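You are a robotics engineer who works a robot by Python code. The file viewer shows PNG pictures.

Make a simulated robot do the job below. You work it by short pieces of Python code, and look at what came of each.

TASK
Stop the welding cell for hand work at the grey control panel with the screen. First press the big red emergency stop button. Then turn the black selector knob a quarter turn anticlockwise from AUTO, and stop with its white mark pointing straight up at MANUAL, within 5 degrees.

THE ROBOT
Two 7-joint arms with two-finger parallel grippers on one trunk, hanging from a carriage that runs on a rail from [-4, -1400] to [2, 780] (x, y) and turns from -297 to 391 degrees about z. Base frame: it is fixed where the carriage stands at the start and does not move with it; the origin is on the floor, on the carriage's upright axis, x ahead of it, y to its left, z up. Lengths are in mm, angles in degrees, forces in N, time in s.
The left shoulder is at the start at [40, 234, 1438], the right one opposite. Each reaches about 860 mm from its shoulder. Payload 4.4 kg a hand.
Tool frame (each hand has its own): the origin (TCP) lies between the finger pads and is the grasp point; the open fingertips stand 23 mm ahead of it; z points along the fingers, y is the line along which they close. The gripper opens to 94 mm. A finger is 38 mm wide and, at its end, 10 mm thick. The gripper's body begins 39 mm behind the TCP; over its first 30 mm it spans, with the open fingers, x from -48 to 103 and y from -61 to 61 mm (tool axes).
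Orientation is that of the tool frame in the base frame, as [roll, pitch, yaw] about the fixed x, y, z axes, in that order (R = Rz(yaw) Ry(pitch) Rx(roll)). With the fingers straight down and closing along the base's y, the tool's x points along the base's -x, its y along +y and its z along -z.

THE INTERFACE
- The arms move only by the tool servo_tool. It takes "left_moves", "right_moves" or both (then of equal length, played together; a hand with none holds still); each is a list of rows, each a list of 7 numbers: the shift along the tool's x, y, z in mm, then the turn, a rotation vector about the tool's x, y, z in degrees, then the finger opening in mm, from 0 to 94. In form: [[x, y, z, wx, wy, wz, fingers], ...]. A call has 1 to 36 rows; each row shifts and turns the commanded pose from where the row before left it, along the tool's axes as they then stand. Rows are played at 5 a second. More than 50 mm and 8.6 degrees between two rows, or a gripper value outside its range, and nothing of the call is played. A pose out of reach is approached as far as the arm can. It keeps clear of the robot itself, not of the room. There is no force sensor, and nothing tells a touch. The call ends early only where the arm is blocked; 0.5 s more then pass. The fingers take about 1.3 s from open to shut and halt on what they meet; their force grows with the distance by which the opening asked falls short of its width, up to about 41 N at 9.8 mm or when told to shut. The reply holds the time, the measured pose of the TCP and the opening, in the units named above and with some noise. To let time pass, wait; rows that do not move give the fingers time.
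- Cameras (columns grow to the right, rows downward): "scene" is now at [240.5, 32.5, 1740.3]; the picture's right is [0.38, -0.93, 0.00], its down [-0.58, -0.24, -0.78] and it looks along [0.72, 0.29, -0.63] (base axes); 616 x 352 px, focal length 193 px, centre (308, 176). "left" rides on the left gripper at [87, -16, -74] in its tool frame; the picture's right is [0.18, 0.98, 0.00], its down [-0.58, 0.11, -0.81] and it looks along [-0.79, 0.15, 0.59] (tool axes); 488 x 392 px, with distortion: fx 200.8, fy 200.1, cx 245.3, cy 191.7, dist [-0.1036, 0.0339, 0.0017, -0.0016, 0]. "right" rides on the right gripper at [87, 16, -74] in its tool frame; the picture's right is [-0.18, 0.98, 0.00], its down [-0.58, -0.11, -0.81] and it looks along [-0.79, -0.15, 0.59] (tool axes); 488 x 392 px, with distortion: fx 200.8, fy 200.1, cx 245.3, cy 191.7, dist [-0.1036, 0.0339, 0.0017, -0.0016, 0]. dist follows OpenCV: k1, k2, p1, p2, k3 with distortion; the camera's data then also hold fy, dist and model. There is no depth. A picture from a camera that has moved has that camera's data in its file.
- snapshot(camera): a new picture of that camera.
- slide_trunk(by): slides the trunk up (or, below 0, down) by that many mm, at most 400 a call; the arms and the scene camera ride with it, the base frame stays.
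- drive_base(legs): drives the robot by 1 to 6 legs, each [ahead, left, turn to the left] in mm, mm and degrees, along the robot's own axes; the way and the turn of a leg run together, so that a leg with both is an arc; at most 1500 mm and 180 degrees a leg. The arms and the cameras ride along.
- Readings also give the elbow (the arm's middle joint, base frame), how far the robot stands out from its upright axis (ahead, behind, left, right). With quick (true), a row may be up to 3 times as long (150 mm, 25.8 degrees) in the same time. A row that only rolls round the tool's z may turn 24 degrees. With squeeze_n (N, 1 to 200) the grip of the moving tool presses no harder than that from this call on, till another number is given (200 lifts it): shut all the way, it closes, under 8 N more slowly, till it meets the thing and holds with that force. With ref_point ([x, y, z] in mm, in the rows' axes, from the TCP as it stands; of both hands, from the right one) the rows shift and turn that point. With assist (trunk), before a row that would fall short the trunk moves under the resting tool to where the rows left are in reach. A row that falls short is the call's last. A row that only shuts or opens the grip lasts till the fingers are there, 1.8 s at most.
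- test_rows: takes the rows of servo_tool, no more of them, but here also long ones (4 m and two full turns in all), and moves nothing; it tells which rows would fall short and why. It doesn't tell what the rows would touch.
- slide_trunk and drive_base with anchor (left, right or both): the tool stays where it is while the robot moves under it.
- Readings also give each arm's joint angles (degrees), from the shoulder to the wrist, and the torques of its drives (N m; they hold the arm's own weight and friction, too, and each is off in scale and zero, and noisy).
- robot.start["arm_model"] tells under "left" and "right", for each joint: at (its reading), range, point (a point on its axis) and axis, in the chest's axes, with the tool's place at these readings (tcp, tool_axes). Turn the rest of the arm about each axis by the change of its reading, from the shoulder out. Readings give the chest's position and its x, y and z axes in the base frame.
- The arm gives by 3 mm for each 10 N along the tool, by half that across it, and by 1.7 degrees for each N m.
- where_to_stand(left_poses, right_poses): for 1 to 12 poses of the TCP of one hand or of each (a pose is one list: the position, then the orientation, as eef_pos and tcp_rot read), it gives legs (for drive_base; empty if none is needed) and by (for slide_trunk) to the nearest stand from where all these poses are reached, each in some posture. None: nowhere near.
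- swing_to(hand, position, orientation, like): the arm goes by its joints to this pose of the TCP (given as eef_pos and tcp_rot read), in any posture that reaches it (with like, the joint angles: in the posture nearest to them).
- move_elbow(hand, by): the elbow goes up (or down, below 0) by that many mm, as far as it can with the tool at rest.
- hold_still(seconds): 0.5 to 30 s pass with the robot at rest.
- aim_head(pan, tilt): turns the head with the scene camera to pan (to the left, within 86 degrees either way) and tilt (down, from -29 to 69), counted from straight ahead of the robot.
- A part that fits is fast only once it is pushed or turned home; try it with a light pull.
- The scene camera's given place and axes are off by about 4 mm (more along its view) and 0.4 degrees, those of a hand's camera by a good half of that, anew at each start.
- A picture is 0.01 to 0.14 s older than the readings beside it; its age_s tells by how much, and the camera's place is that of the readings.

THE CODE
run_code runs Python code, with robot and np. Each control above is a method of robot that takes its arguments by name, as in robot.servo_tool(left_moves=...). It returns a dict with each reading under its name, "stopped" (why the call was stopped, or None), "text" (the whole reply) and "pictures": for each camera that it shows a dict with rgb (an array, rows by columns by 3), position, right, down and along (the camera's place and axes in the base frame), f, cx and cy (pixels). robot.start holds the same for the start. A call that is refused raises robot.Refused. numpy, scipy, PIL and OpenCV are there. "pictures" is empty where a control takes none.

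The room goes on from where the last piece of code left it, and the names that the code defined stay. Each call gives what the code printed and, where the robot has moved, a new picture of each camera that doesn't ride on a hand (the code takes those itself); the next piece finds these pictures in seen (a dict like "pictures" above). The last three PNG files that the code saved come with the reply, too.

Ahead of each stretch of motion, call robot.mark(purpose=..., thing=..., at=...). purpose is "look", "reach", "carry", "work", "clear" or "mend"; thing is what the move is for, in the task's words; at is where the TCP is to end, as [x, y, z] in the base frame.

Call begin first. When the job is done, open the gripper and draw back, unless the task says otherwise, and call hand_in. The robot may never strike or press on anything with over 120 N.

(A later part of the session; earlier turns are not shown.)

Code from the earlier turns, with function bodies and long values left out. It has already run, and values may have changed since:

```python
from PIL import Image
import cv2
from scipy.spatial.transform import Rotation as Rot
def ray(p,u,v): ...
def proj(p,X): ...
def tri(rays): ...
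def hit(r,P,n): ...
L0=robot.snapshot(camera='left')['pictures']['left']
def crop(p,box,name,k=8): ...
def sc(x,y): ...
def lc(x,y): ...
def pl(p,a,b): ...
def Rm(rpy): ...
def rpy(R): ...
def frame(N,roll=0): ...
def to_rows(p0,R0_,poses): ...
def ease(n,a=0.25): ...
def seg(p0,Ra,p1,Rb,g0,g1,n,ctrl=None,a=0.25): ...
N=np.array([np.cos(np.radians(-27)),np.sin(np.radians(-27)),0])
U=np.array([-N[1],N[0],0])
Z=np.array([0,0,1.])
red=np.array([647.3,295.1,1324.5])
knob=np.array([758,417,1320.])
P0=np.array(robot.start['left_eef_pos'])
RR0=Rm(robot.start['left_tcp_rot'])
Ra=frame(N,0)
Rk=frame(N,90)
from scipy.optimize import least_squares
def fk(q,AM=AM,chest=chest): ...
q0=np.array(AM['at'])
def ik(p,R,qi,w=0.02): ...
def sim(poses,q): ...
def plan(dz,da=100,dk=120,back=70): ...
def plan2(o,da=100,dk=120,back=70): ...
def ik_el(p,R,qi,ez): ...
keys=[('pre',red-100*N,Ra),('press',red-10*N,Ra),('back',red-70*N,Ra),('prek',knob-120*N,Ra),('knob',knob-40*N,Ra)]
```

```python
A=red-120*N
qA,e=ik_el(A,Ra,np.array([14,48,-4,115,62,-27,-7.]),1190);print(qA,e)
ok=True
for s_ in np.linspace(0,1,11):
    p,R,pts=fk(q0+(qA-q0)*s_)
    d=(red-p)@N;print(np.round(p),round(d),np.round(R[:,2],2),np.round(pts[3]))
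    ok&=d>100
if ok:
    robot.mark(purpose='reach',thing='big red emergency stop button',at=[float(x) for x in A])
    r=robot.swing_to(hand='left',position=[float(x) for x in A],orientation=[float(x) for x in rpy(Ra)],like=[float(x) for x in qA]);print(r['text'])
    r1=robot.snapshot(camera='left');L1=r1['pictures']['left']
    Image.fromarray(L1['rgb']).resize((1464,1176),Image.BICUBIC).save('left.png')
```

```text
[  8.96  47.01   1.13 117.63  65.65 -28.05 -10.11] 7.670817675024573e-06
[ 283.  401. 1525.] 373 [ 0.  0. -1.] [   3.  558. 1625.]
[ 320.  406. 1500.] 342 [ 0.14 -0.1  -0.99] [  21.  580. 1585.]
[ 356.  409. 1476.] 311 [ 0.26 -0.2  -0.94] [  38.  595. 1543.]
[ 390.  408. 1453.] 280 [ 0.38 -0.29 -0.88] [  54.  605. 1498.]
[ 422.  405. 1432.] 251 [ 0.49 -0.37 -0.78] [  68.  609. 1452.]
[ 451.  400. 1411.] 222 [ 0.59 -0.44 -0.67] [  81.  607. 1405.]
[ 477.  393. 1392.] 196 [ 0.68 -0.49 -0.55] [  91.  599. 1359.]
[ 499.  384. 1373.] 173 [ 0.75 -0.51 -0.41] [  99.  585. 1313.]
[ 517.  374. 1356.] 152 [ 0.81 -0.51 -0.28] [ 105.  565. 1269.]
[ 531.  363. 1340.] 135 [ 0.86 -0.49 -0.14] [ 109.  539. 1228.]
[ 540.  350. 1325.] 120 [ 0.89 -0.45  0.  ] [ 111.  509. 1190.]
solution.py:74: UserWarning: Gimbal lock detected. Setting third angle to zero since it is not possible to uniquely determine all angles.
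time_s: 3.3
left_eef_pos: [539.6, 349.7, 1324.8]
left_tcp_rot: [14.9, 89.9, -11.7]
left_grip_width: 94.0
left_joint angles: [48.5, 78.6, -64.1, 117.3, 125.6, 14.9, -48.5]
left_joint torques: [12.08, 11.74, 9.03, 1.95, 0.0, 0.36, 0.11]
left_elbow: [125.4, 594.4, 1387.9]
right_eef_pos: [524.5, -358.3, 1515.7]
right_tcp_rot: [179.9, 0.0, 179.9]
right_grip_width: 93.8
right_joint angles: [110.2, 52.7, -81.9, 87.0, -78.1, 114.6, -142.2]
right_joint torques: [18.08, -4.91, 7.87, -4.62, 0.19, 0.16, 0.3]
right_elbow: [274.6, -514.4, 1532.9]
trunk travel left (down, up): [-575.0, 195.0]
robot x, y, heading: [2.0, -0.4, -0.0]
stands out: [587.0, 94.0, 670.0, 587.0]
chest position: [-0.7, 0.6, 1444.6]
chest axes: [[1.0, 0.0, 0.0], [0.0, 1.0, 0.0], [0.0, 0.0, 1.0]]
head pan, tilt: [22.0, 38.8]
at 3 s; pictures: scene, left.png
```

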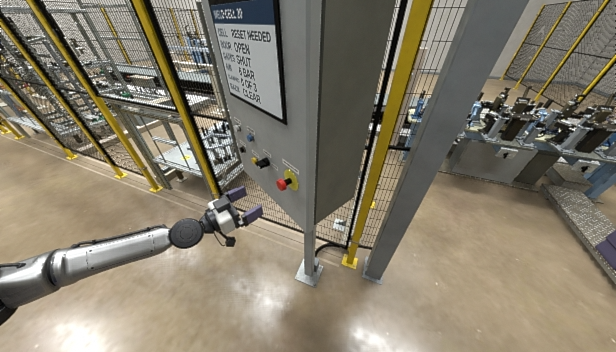

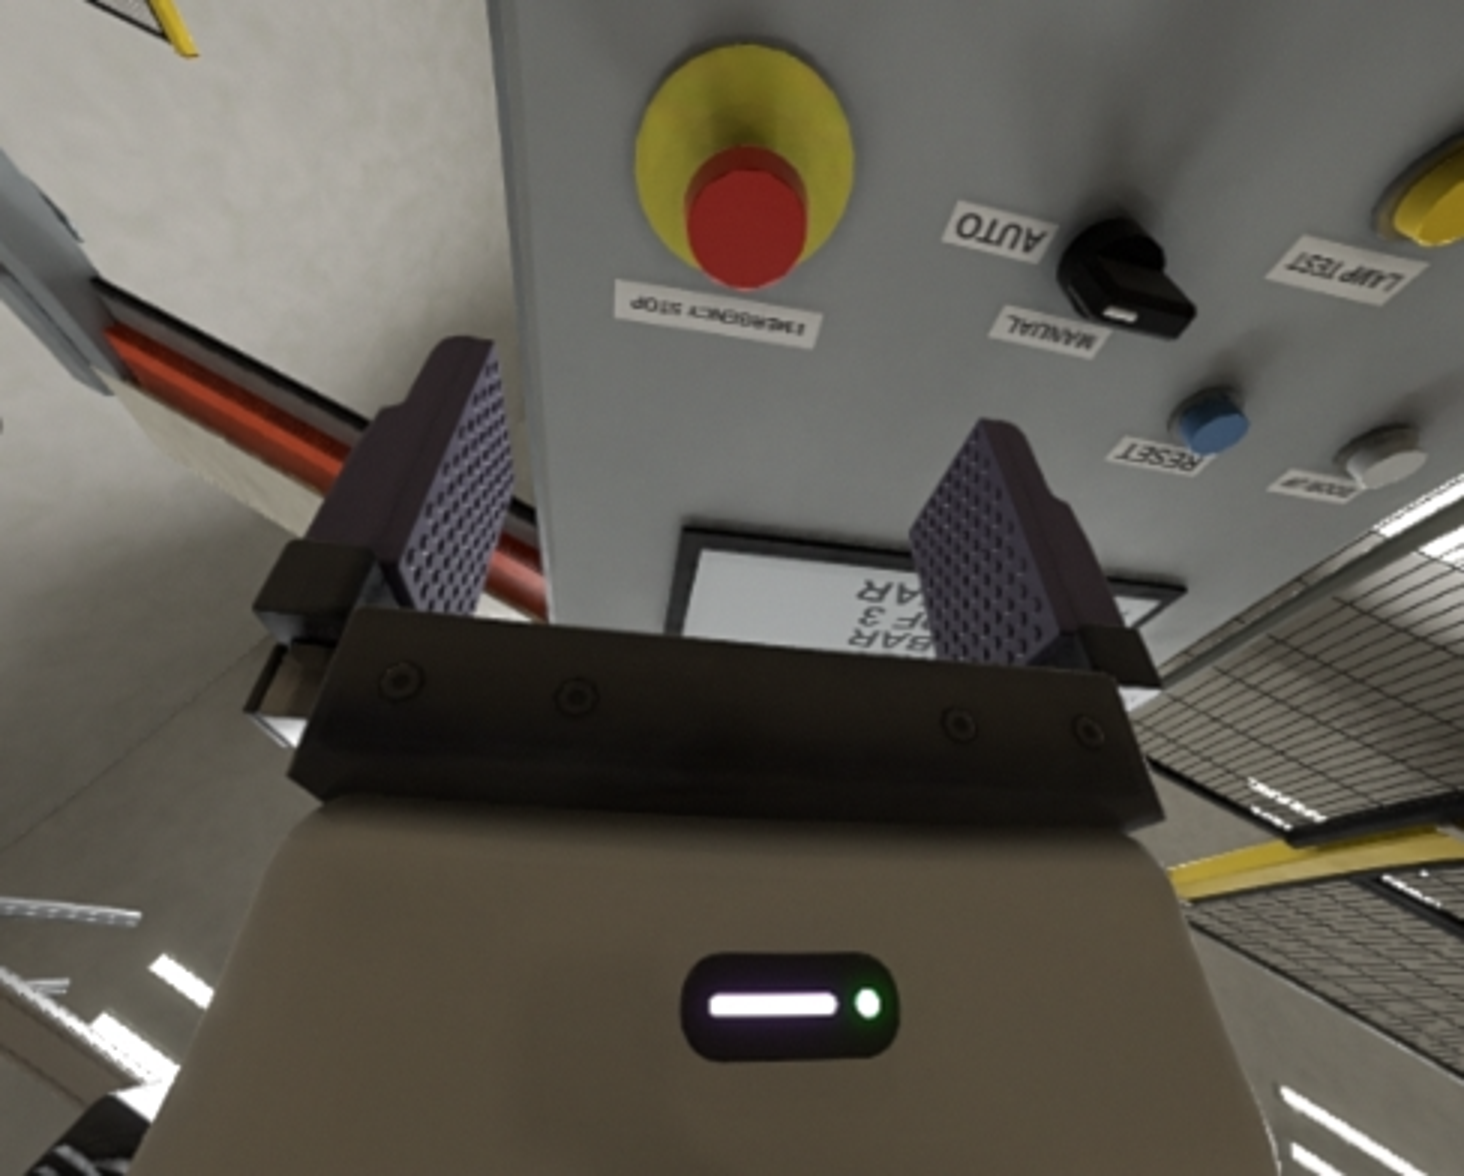

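```python
S1=seen['scene']
print({k:v for k,v in L1.items() if k!='rgb'});print({k:v for k,v in S1.items() if k!='rgb'})
crop(L1,(195,0,295,125),'a.png',9)
crop(L1,(305,55,425,160),'b.png',9)
crop(S1,(230,120,310,200),'c.png',13)
```

```text
{'position': array([ 466.4,  368.9, 1237.7]), 'right': array([ 0.44,  0.88, -0.18]), 'down': array([-0.67,  0.46,  0.58]), 'along': array([ 0.6 , -0.13,  0.79]), 'f': 200.8, 'cx': 245.3, 'cy': 191.7, 'fy': 200.1, 'dist': array([-0.1 ,  0.03,  0.  , -0.  ,  0.  ]), 'model': 'radial', 'age_s': 0.052}
{'position': array([ 240.5,   32.6, 1746.3]), 'right': array([ 0.38, -0.93,  0.  ]), 'down': array([-0.58, -0.24, -0.78]), 'along': array([ 0.72,  0.29, -0.63]), 'f': 193.1, 'cx': 308.0, 'cy': 176.0, 'age_s': 0.04}
at 3 s; pictures: a.png, b.png, c.png
```

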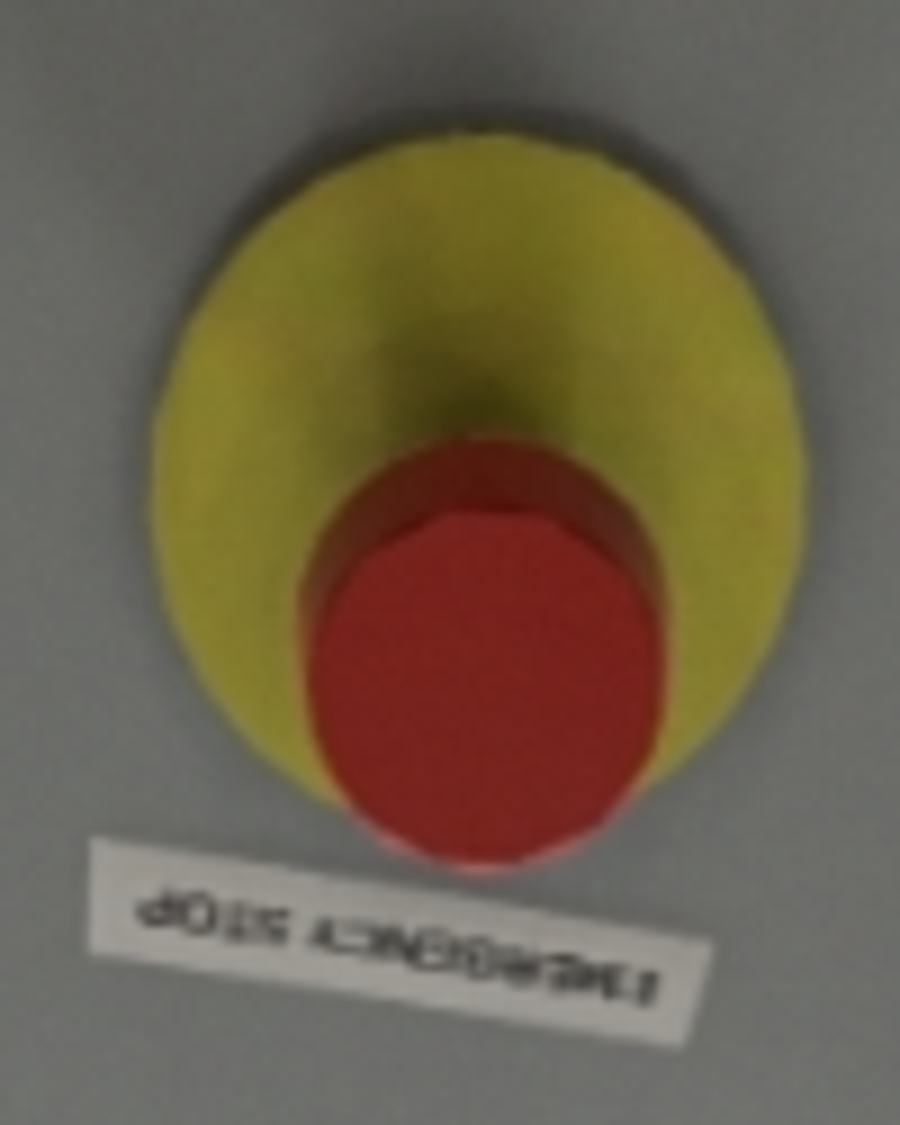

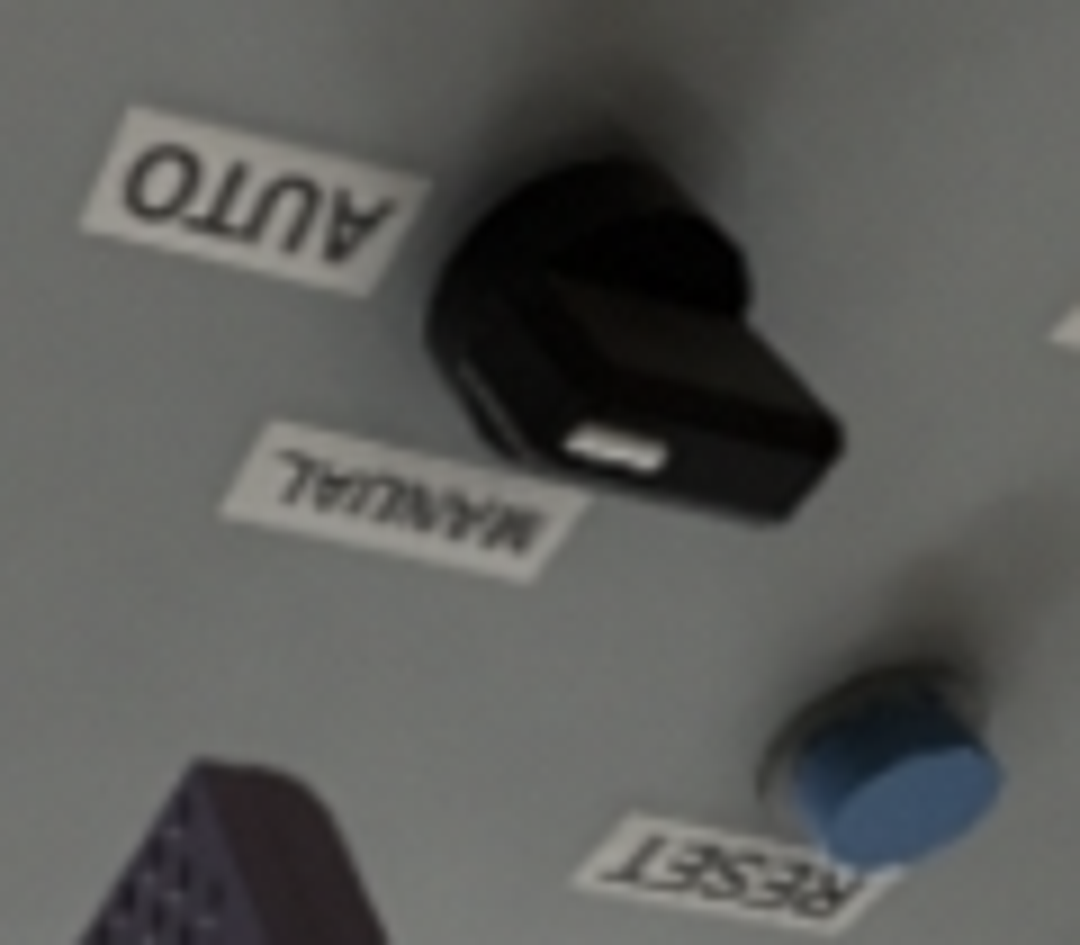

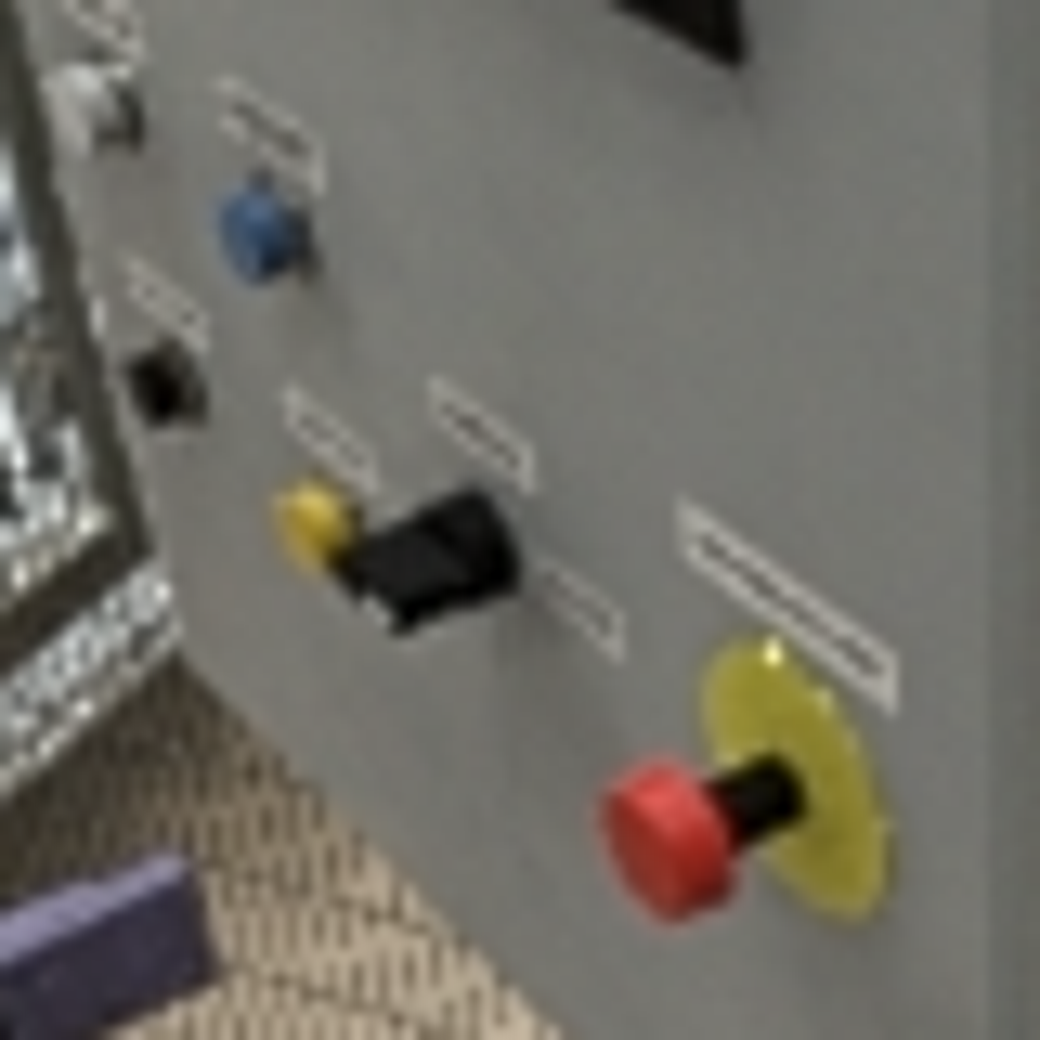

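```python
la=lambda x,y:(195+x/9,0+y/9)
lb=lambda x,y:(305+x/9,55+y/9)
s1=lambda x,y:(230+x/13,120+y/13)
def PC(X): # panel coords: depth (N), left (U), z
    X=np.array(X);return np.array([X@N,X@U,X[2]])
def BC(c): return c[0]*N+c[1]*U+c[2]*Z
pairs={'redface':(la(486,690),s1(650,857)),
 'es_TR':(la(88,952),s1(897,665)),'es_BR':(la(90,837),s1(895,716)),'es_TL':(la(685,1049),s1(680,497)),'es_BL':(la(714,942),s1(683,550)),
 'auto_BR':(lb(128,104),s1(625,665)),'auto_TR':(lb(78,230),s1(620,620)),
 'man_TR':(lb(218,518),s1(533,455)),'man_BR':(lb(273,420),s1(535,497)),'man_TL':(lb(533,584),s1(430,372)),
 'mark':(lb(617,449),s1(378,610)),'blue':(lb(915,808),s1(245,238)),'scr':((683/3,527/3),s1(742,70))}
for k,(a,b) in pairs.items():
    X,e=tri([ray(L1,*a),ray(S1,*b)]);print(k,X,PC(X),np.round(e,1))
X,e=tri([ray(L1,*la(486,690)),ray(L0,*lc(228,585))]);print('red L0 L1',PC(X),e)
print('tcp',PC(r['left_eef_pos']))
# panel yaw from level edges
for a,b in((la(90,837),la(714,942)),(la(88,952),la(685,1049)),((683/3,527/3),(1186/3,587/3)),(lb(128,104),lb(432,179))):
    n=pl(L1,a,b);d=np.cross(n,Z);print(np.degrees(np.arctan2(d[1],d[0]))%180-90)
# red outline on the plane
for dep in (PC(red)[0],):
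    pts=np.array([PC(hit(ray(L1,*la(*q)),dep*N,N)) for q in((486,511),(486,868),(306,680),(666,680))]);print(pts)
```

```text
redface [ 649.42  298.08 1318.49] [ 443.31  560.42 1318.49] [0.5 0.5]
es_TR [ 670.08  236.81 1383.8 ] [ 489.54  515.2  1383.8 ] [0.2 0.2]
es_BR [ 670.35  237.17 1366.97] [ 489.61  515.66 1366.97] [0.8 0.8]
es_TL [ 712.26  316.59 1385.28] [ 490.9   605.44 1385.28] [0.4 0.4]
es_BL [ 712.32  316.51 1367.95] [ 490.99  605.4  1367.95] [1.3 1.3]
auto_BR [ 727.2   348.88 1310.41] [ 489.55  641.   1310.41] [0.8 0.8]
auto_TR [ 727.34  349.13 1326.46] [ 489.57  641.28 1326.46] [0.5 0.5]
man_TR [ 746.11  384.02 1362.19] [ 490.44  680.89 1362.19] [0.1 0.1]
man_BR [ 747.09  385.   1346.62] [ 490.87  682.21 1346.62] [0.9 0.9]
man_TL [ 773.36  434.51 1362.68] [ 491.81  738.25 1362.68] [0.3 0.3]
mark [ 713.39  420.79 1319.72] [ 444.6   698.8  1319.72] [0.8 0.8]
blue [ 798.53  515.08 1378.69] [ 477.66  821.46 1378.69] [0.4 0.4]
scr [ 690.85  277.85 1517.97] [ 489.41  561.21 1517.97] [0.3 0.3]
red L0 L1 [ 449.68  559.81 1320.53] [0.830446904109442, 0.8304469041093844]
tcp [ 322.03  556.56 1324.8 ]
-27.21426419787265
-26.882758357597012
-27.29227867799152
-28.58186443042655
[[ 442.78  556.54 1300.8 ]
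 [ 442.78  563.82 1337.36]
 [ 442.78  541.39 1320.24]
 [ 442.78  578.09 1313.3 ]]
at 3 s; pictures: none, as the robot has not moved
```

```python
import warnings;warnings.filterwarnings('ignore')
cmd=[A.copy(),Ra.copy()]
def go(poses,**kw):
    rows=to_rows(cmd[0],cmd[1],poses)
    r=robot.servo_tool(left_moves=rows,**kw)
    if r['stopped'] is None: cmd[0],cmd[1]=poses[-1][0].copy(),poses[-1][1].copy()
    rep(r);return r
def rep(r):
    Rme=Rm(r['left_tcp_rot'])
    print('stopped',r['stopped'],'t',r['time_s'],'tcp',PC(r['left_eef_pos']),'cmd',PC(cmd[0]),'rot err',Rot.from_matrix(cmd[1].T@Rme).as_rotvec(degrees=True),'grip',r['left_grip_width'])
    print(' q',r['left_joint angles'],'tau',r['left_joint torques'],'elbow',r['left_elbow'],'chest',r['chest position'])
B=BC([412,560,1319.5])
path=[(p,R,0) for p,R,g in seg(cmd[0],cmd[1],B,Ra,0,0,9)]
rest=[(BC([436,560,1319.5]),Ra,0),(BC([370,560,1319.5]),Ra,0),(BC([370,710,1319.5]),Rk,50),(BC([450,710,1319.5]),Rk,50),(BC([450,710,1319.5]),Ra,0),(BC([330,710,1319.5]),Ra,50)]
t=robot.test_rows(left_moves=to_rows(cmd[0],cmd[1],path+rest));print(t['text'])
if 'every row' in t['text']:
    robot.mark(purpose='reach',thing='big red emergency stop button',at=[float(x) for x in B])
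    r=go(path)
    r2=robot.snapshot(camera='left');L2=r2['pictures']['left'];rep(r2)
    Image.fromarray(L2['rgb']).resize((1464,1176),Image.BICUBIC).save('left.png')
```

```text
every row is in reach
stopped None t 5.4 tcp [ 410.99  560.81 1319.4 ] cmd [ 412.   560.  1319.5] rot err [ 0.1  -0.1  -0.02] grip 0.0
 q [60.7, 65.3, -72.8, 104.7, 137.1, 13.0, -60.5] tau [16.29, 8.7, 9.27, 2.66, 0.03, 0.37, 0.15] elbow [206.1, 560.1, 1363.4] chest [-0.7, 0.6, 1444.6]
Traceback (most recent call last):
  File "code14", line 20, in <module>
    r2=robot.snapshot(camera='left');L2=r2['pictures']['left'];rep(r2)
                                                               ~~~^^^^
  File "code14", line 10, in rep
    Rme=Rm(r['left_tcp_rot'])
           ~^^^^^^^^^^^^^^^^
KeyError: 'left_tcp_rot'
at 5 s; pictures: scene
```

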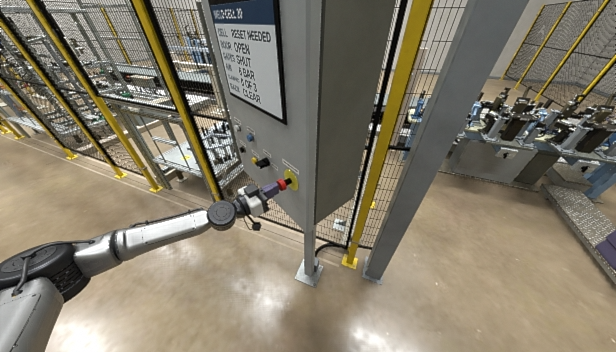

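```python
S2=seen['scene']
Image.fromarray(L2['rgb']).resize((1464,1176),Image.BICUBIC).save('left.png')
crop(S2,(240,140,320,220),'c.png',13)
def redmask(p):
    a=p['rgb'].astype(float);return (a[...,0]>1.9*a[...,1])&(a[...,0]>1.9*a[...,2])&(a[...,0]>50)
def overlay(p,polys,box,name,k=8,gain=1.0):
    im=np.array(Image.fromarray(p['rgb']).crop(box).resize(((box[2]-box[0])*k,(box[3]-box[1])*k),Image.BICUBIC))
    if gain!=1: im=(255*(im/255.)**(1/gain)).astype(np.uint8)
    im=np.ascontiguousarray(im)
    for poly in polys:
        uv=np.array([(proj(p,BC(c))-box[:2])*k for c in poly])
        cv2.polylines(im,[np.round(uv).astype(np.int32)],True,(0,255,255),1,cv2.LINE_AA)
    Image.fromarray(im).save(name)
circ=lambda d,u,z,r_:[(d,u+r_*np.cos(a),z+r_*np.sin(a)) for a in np.linspace(0,2*np.pi,48,endpoint=False)]
overlay(L2,[circ(444,560,1319,18.5),circ(458,560,1319,20),circ(488,560,1319,40)],(170,50,320,200),'a.png',7)
```

```text
at 5 s; pictures: left.png, c.png, a.png
```

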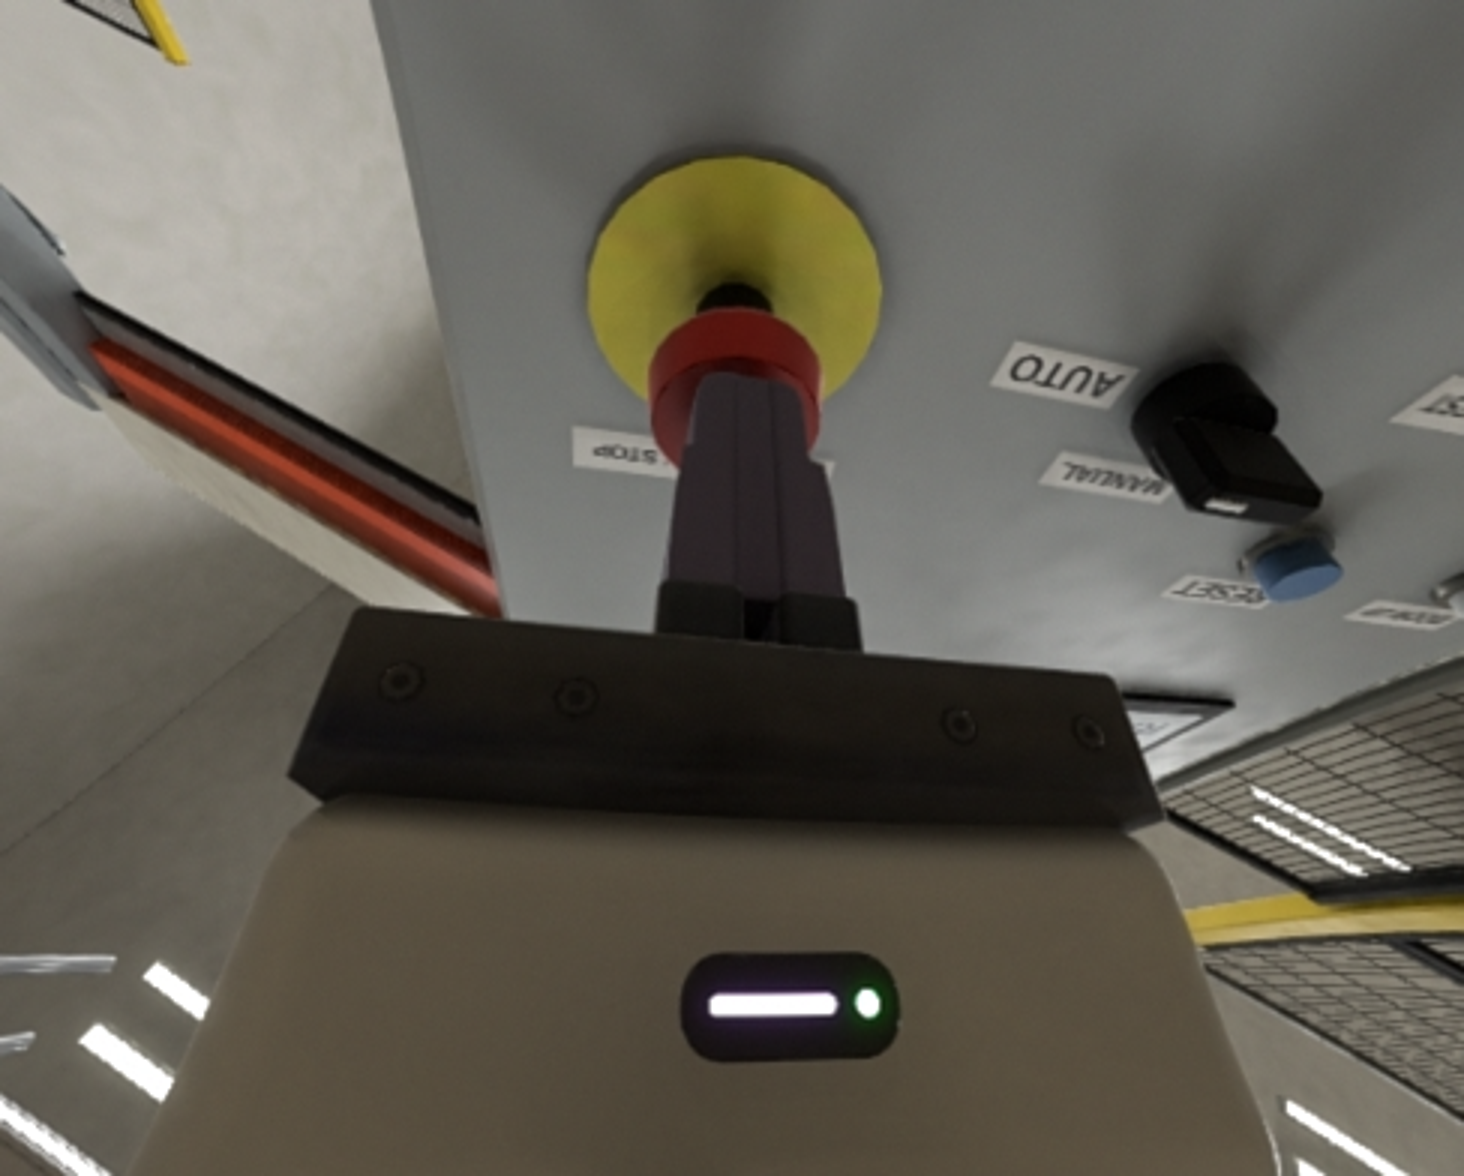

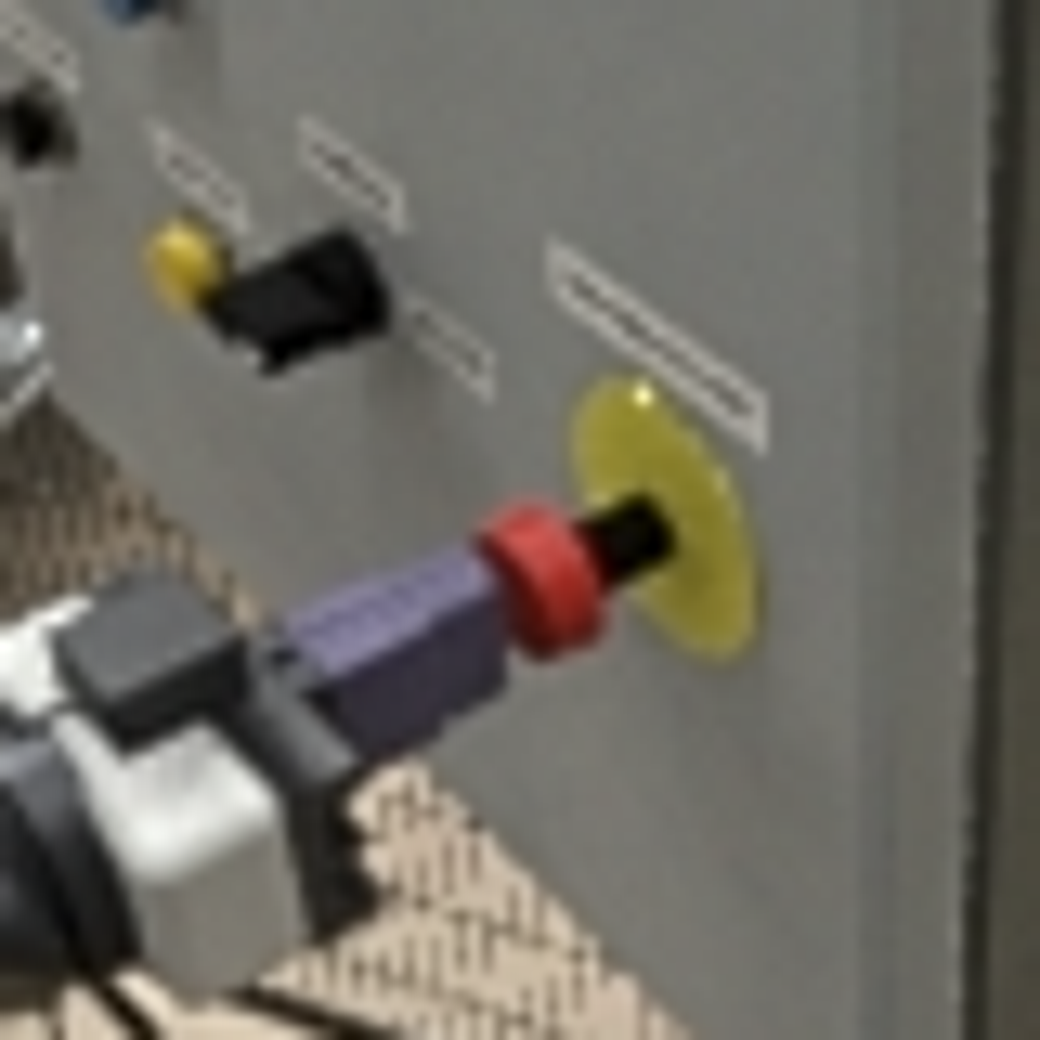

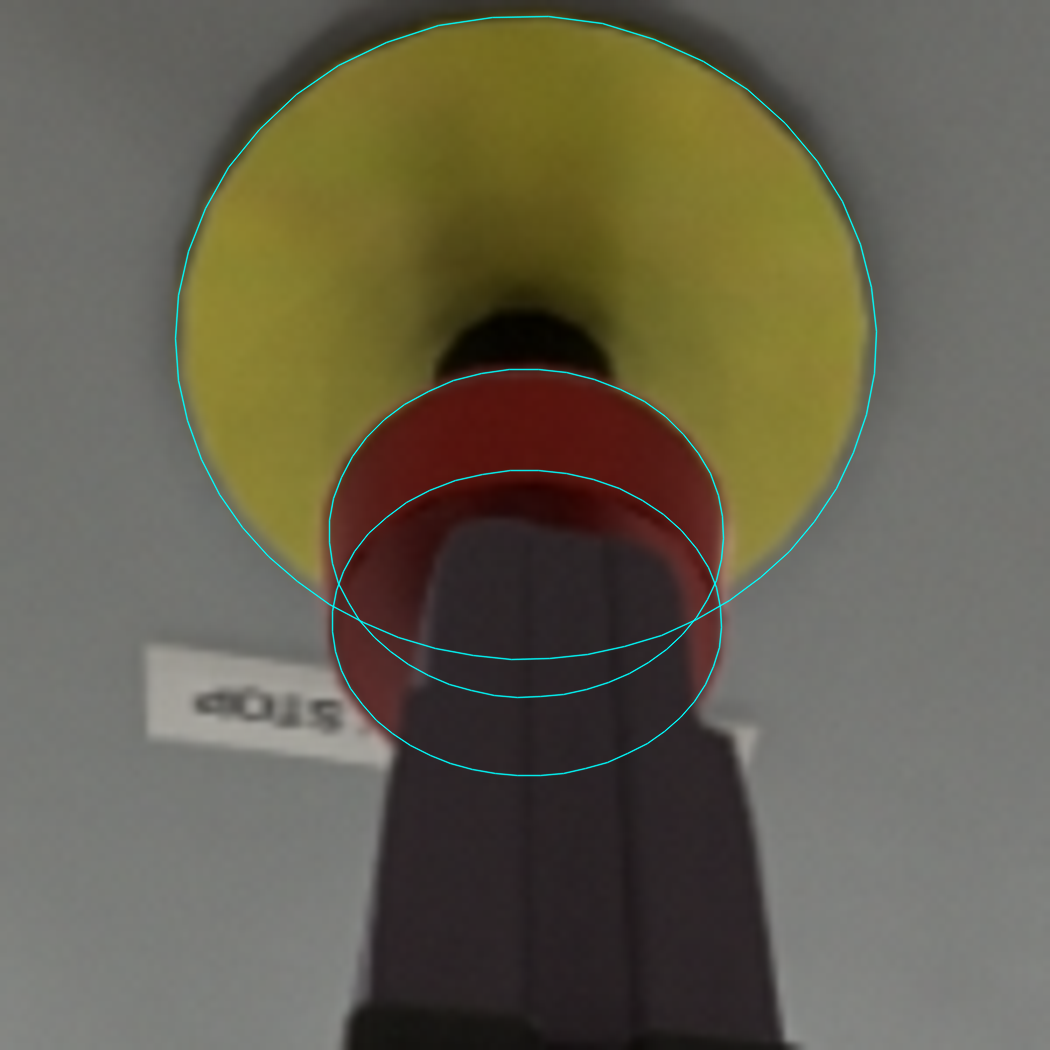

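```python
Pp=BC([440,559.5,1319.5])
robot.mark(purpose='work',thing='big red emergency stop button',at=[float(x) for x in Pp])
r=go(seg(cmd[0],cmd[1],Pp,Ra,0,0,6))
L3=robot.snapshot(camera='left')['pictures']['left']
S3=robot.snapshot(camera='scene')['pictures']['scene']
crop(S3,(200,0,320,220),'c.png',6)
overlay(L3,[circ(444,560,1319,18.5),circ(458,560,1319,20),circ(488,560,1319,40)],(160,50,330,220),'a.png',6)
```

```text
stopped None t 6.8 tcp [ 427.18  561.2  1319.1 ] cmd [ 440.   559.5 1319.5] rot err [ 0.1 -0.   0. ] grip 0.0
 q [63.0, 62.6, -74.5, 101.8, 138.2, 12.7, -61.3] tau [17.92, -1.0, 10.17, -0.71, 0.06, 0.61, 0.21] elbow [221.0, 553.0, 1362.0] chest [-2.7, 0.7, 1442.7]
at 7 s; pictures: scene, c.png, a.png
```

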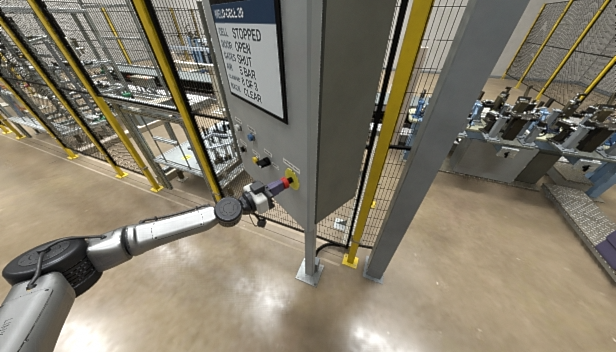

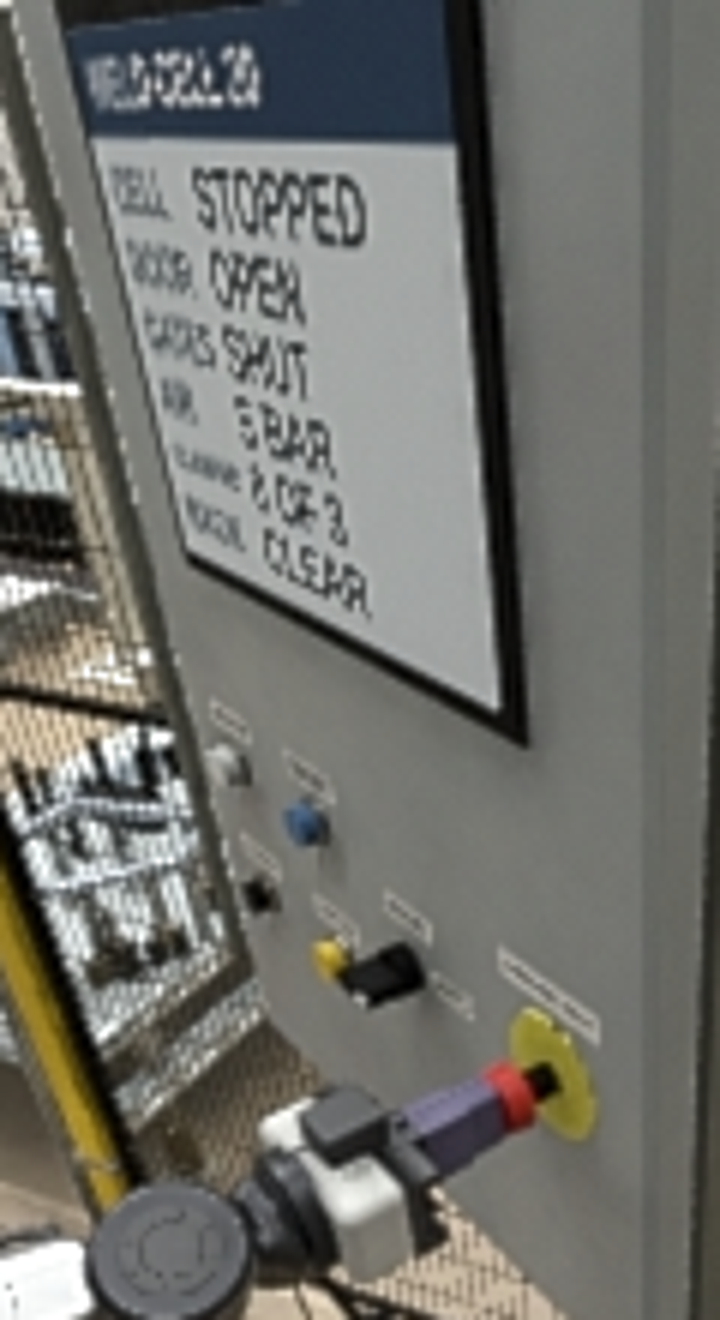

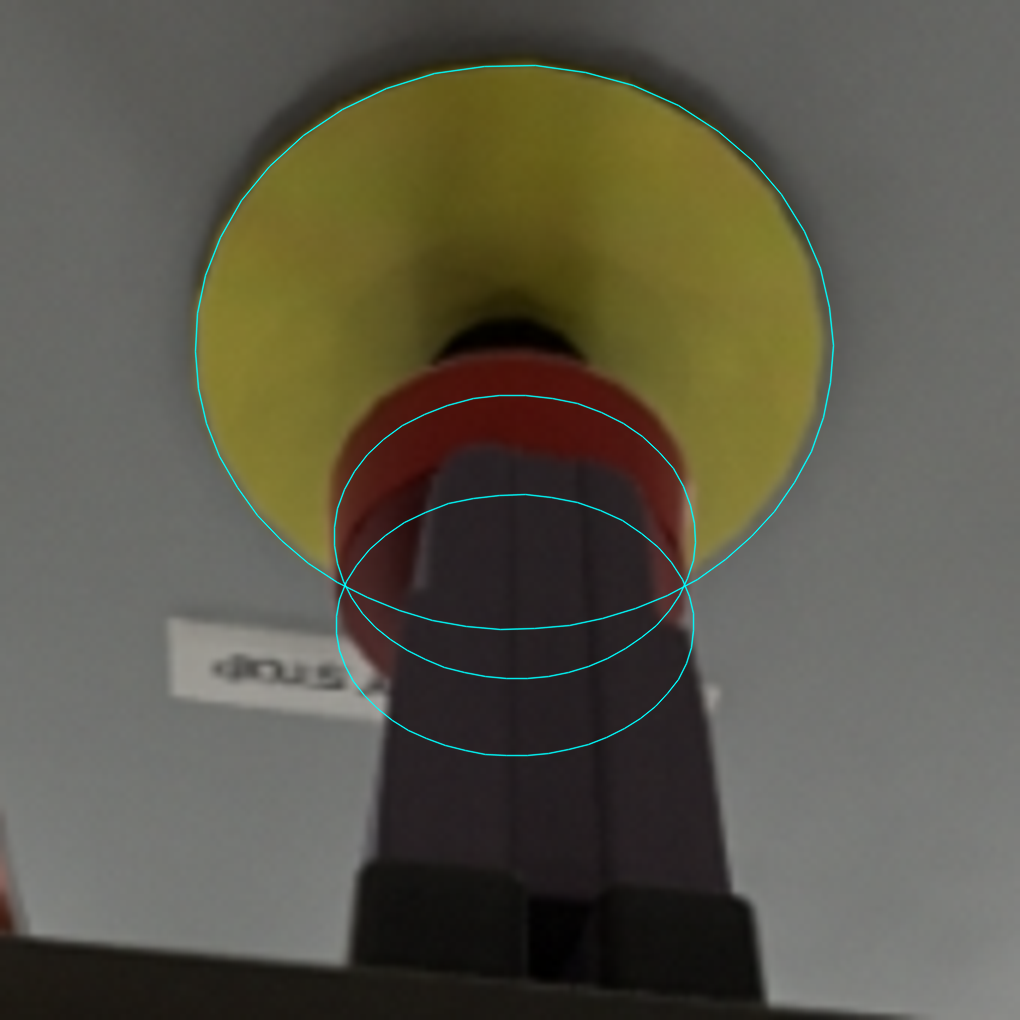

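```python
def rect(d,u,z,hu,hz,ang=0):
    c,s_=np.cos(np.radians(ang)),np.sin(np.radians(ang))
    return [(d,u+a*c+b*s_,z-a*s_+b*c) for a,b in((hu,hz),(hu,-hz),(-hu,-hz),(-hu,hz))]
def knobmodel(u=710,z=1319,ang=0,df=445,db=474,hu=20,hz=6,rb=20):
    return [circ(490,u,z,rb),circ(db,u,z,rb),rect(df,u,z,hu,hz,ang),rect(db,u,z,hu,hz,ang)]
overlay(L1,knobmodel(),(340,62,410,122),'a.png',14,2.2)
overlay(L2,knobmodel(),(370,112,450,182),'b.png',13,2.2)
overlay(L3,knobmodel(),(375,120,465,200),'c.png',12,2.2)
```

```text
at 7 s; pictures: a.png, b.png, c.png
```

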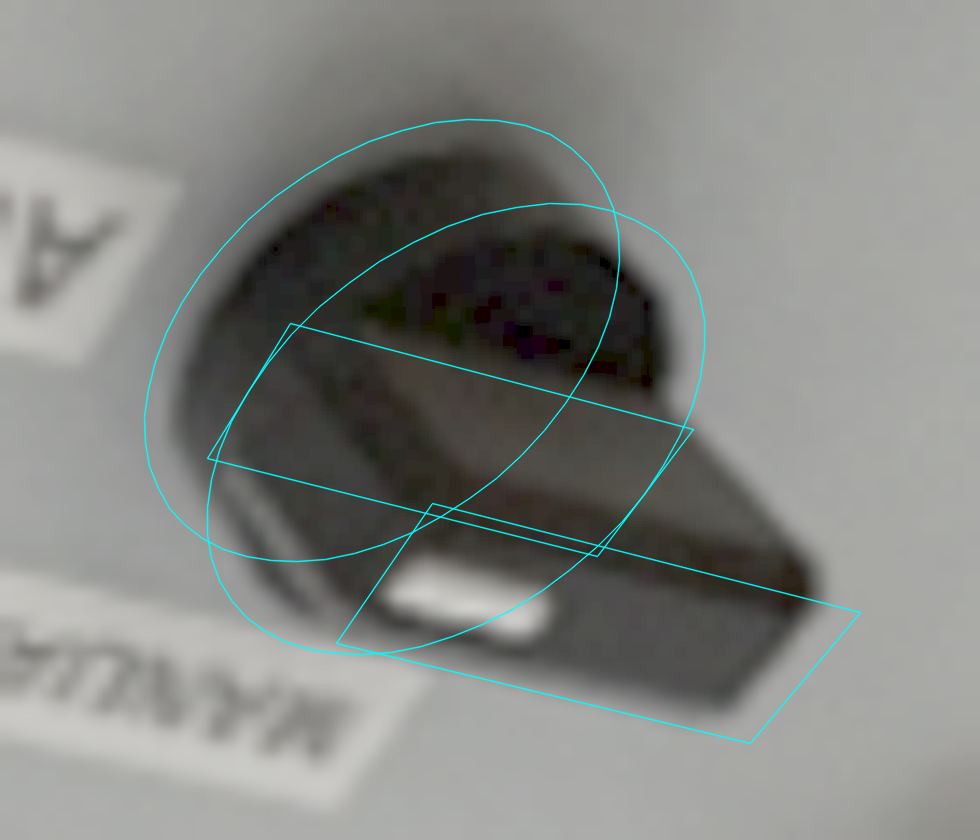

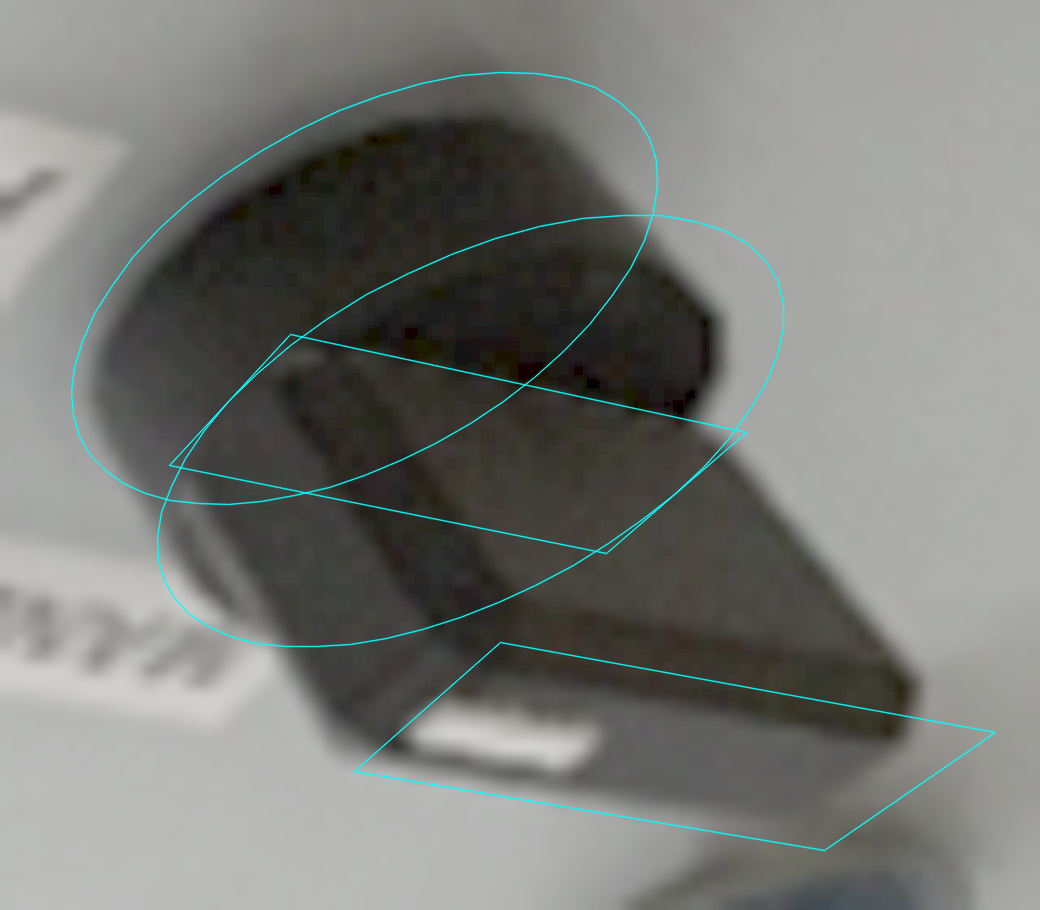

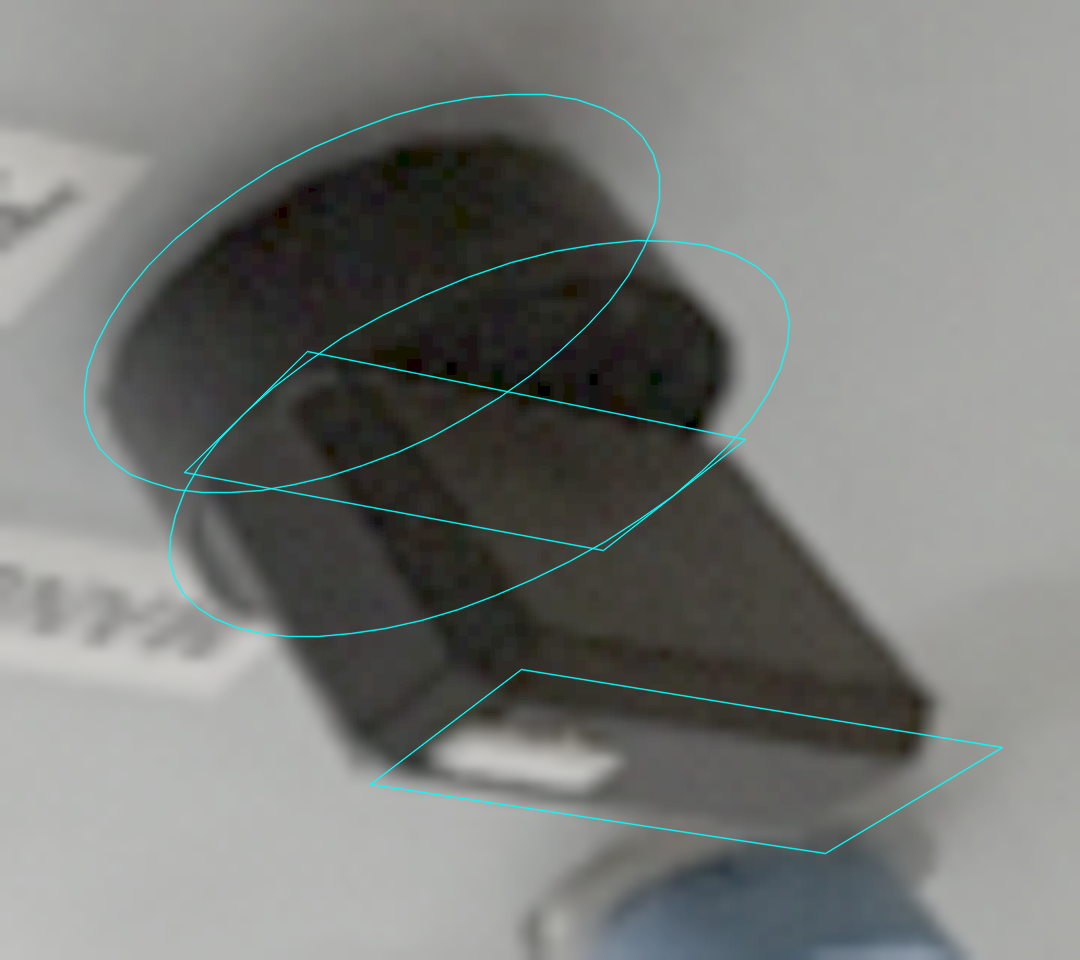

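```python
Cb=BC([398,559.5,1319.5]);Kp=BC([400,709,1319.5])
p1=seg(cmd[0],cmd[1],Cb,Ra,0,0,4)
p2=seg(Cb,Ra,Kp,Rk,0,44,14,ctrl=[BC([382,635,1319.5])],a=0.2)
rest=[(BC([446,709,1319.5]),Rk,44),(BC([446,709,1319.5]),Ra,0),(BC([330,709,1319.5]),Ra,50)]
rows=to_rows(cmd[0],cmd[1],p1+p2+rest);print(max(np.linalg.norm(x[3:6]) for x in rows[:18]))
t=robot.test_rows(left_moves=rows);print(t['text'])
robot.mark(purpose='clear',thing='big red emergency stop button',at=[float(x) for x in Cb])
r=go(p1)
L4=robot.snapshot(camera='left')['pictures']['left']
overlay(L4,[circ(444,560,1319,18.5),circ(458,560,1319,20),circ(488,560,1319,40)],(170,30,320,180),'a.png',6)
if 'every row' in t['text'] and abs(PC(r['left_eef_pos'])[0]-398)<4:
    robot.mark(purpose='reach',thing='black selector knob',at=[float(x) for x in Kp])
    r=go(p2)
    L5=robot.snapshot(camera='left')['pictures']['left']
    Image.fromarray(L5['rgb']).resize((1464,1176),Image.BICUBIC).save('left.png')
    overlay(L5,knobmodel(709,1319.5,hu=19,hz=7,rb=17),(190,50,300,170),'b.png',9,2.0)
```

```text
8.03571428571429
every row is in reach
stopped None t 8.1 tcp [ 397.98  560.13 1320.7 ] cmd [ 398.   559.5 1319.5] rot err [-0.1  -0.1  -0.01] grip 0.0
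 q [59.9, 67.4, -72.5, 106.8, 135.8, 13.4, -58.9] tau [14.48, 8.22, 9.5, 2.72, -0.15, 0.38, 0.2] elbow [192.8, 567.8, 1365.7] chest [0.2, 0.1, 1443.9]
stopped None t 11.4 tcp [ 400.82  710.29 1321.8 ] cmd [ 400.   709.  1319.5] rot err [-0.3 -0.1 -0. ] grip 43.7
 q [34.9, 45.7, -12.3, 77.4, 107.5, -32.2, -146.4] tau [17.44, 13.87, 7.19, 6.24, 0.57, 0.35, 0.16] elbow [216.6, 499.3, 1244.0] chest [0.1, 0.2, 1444.1]
at 11 s; pictures: scene, a.png, left.png, b.png
```

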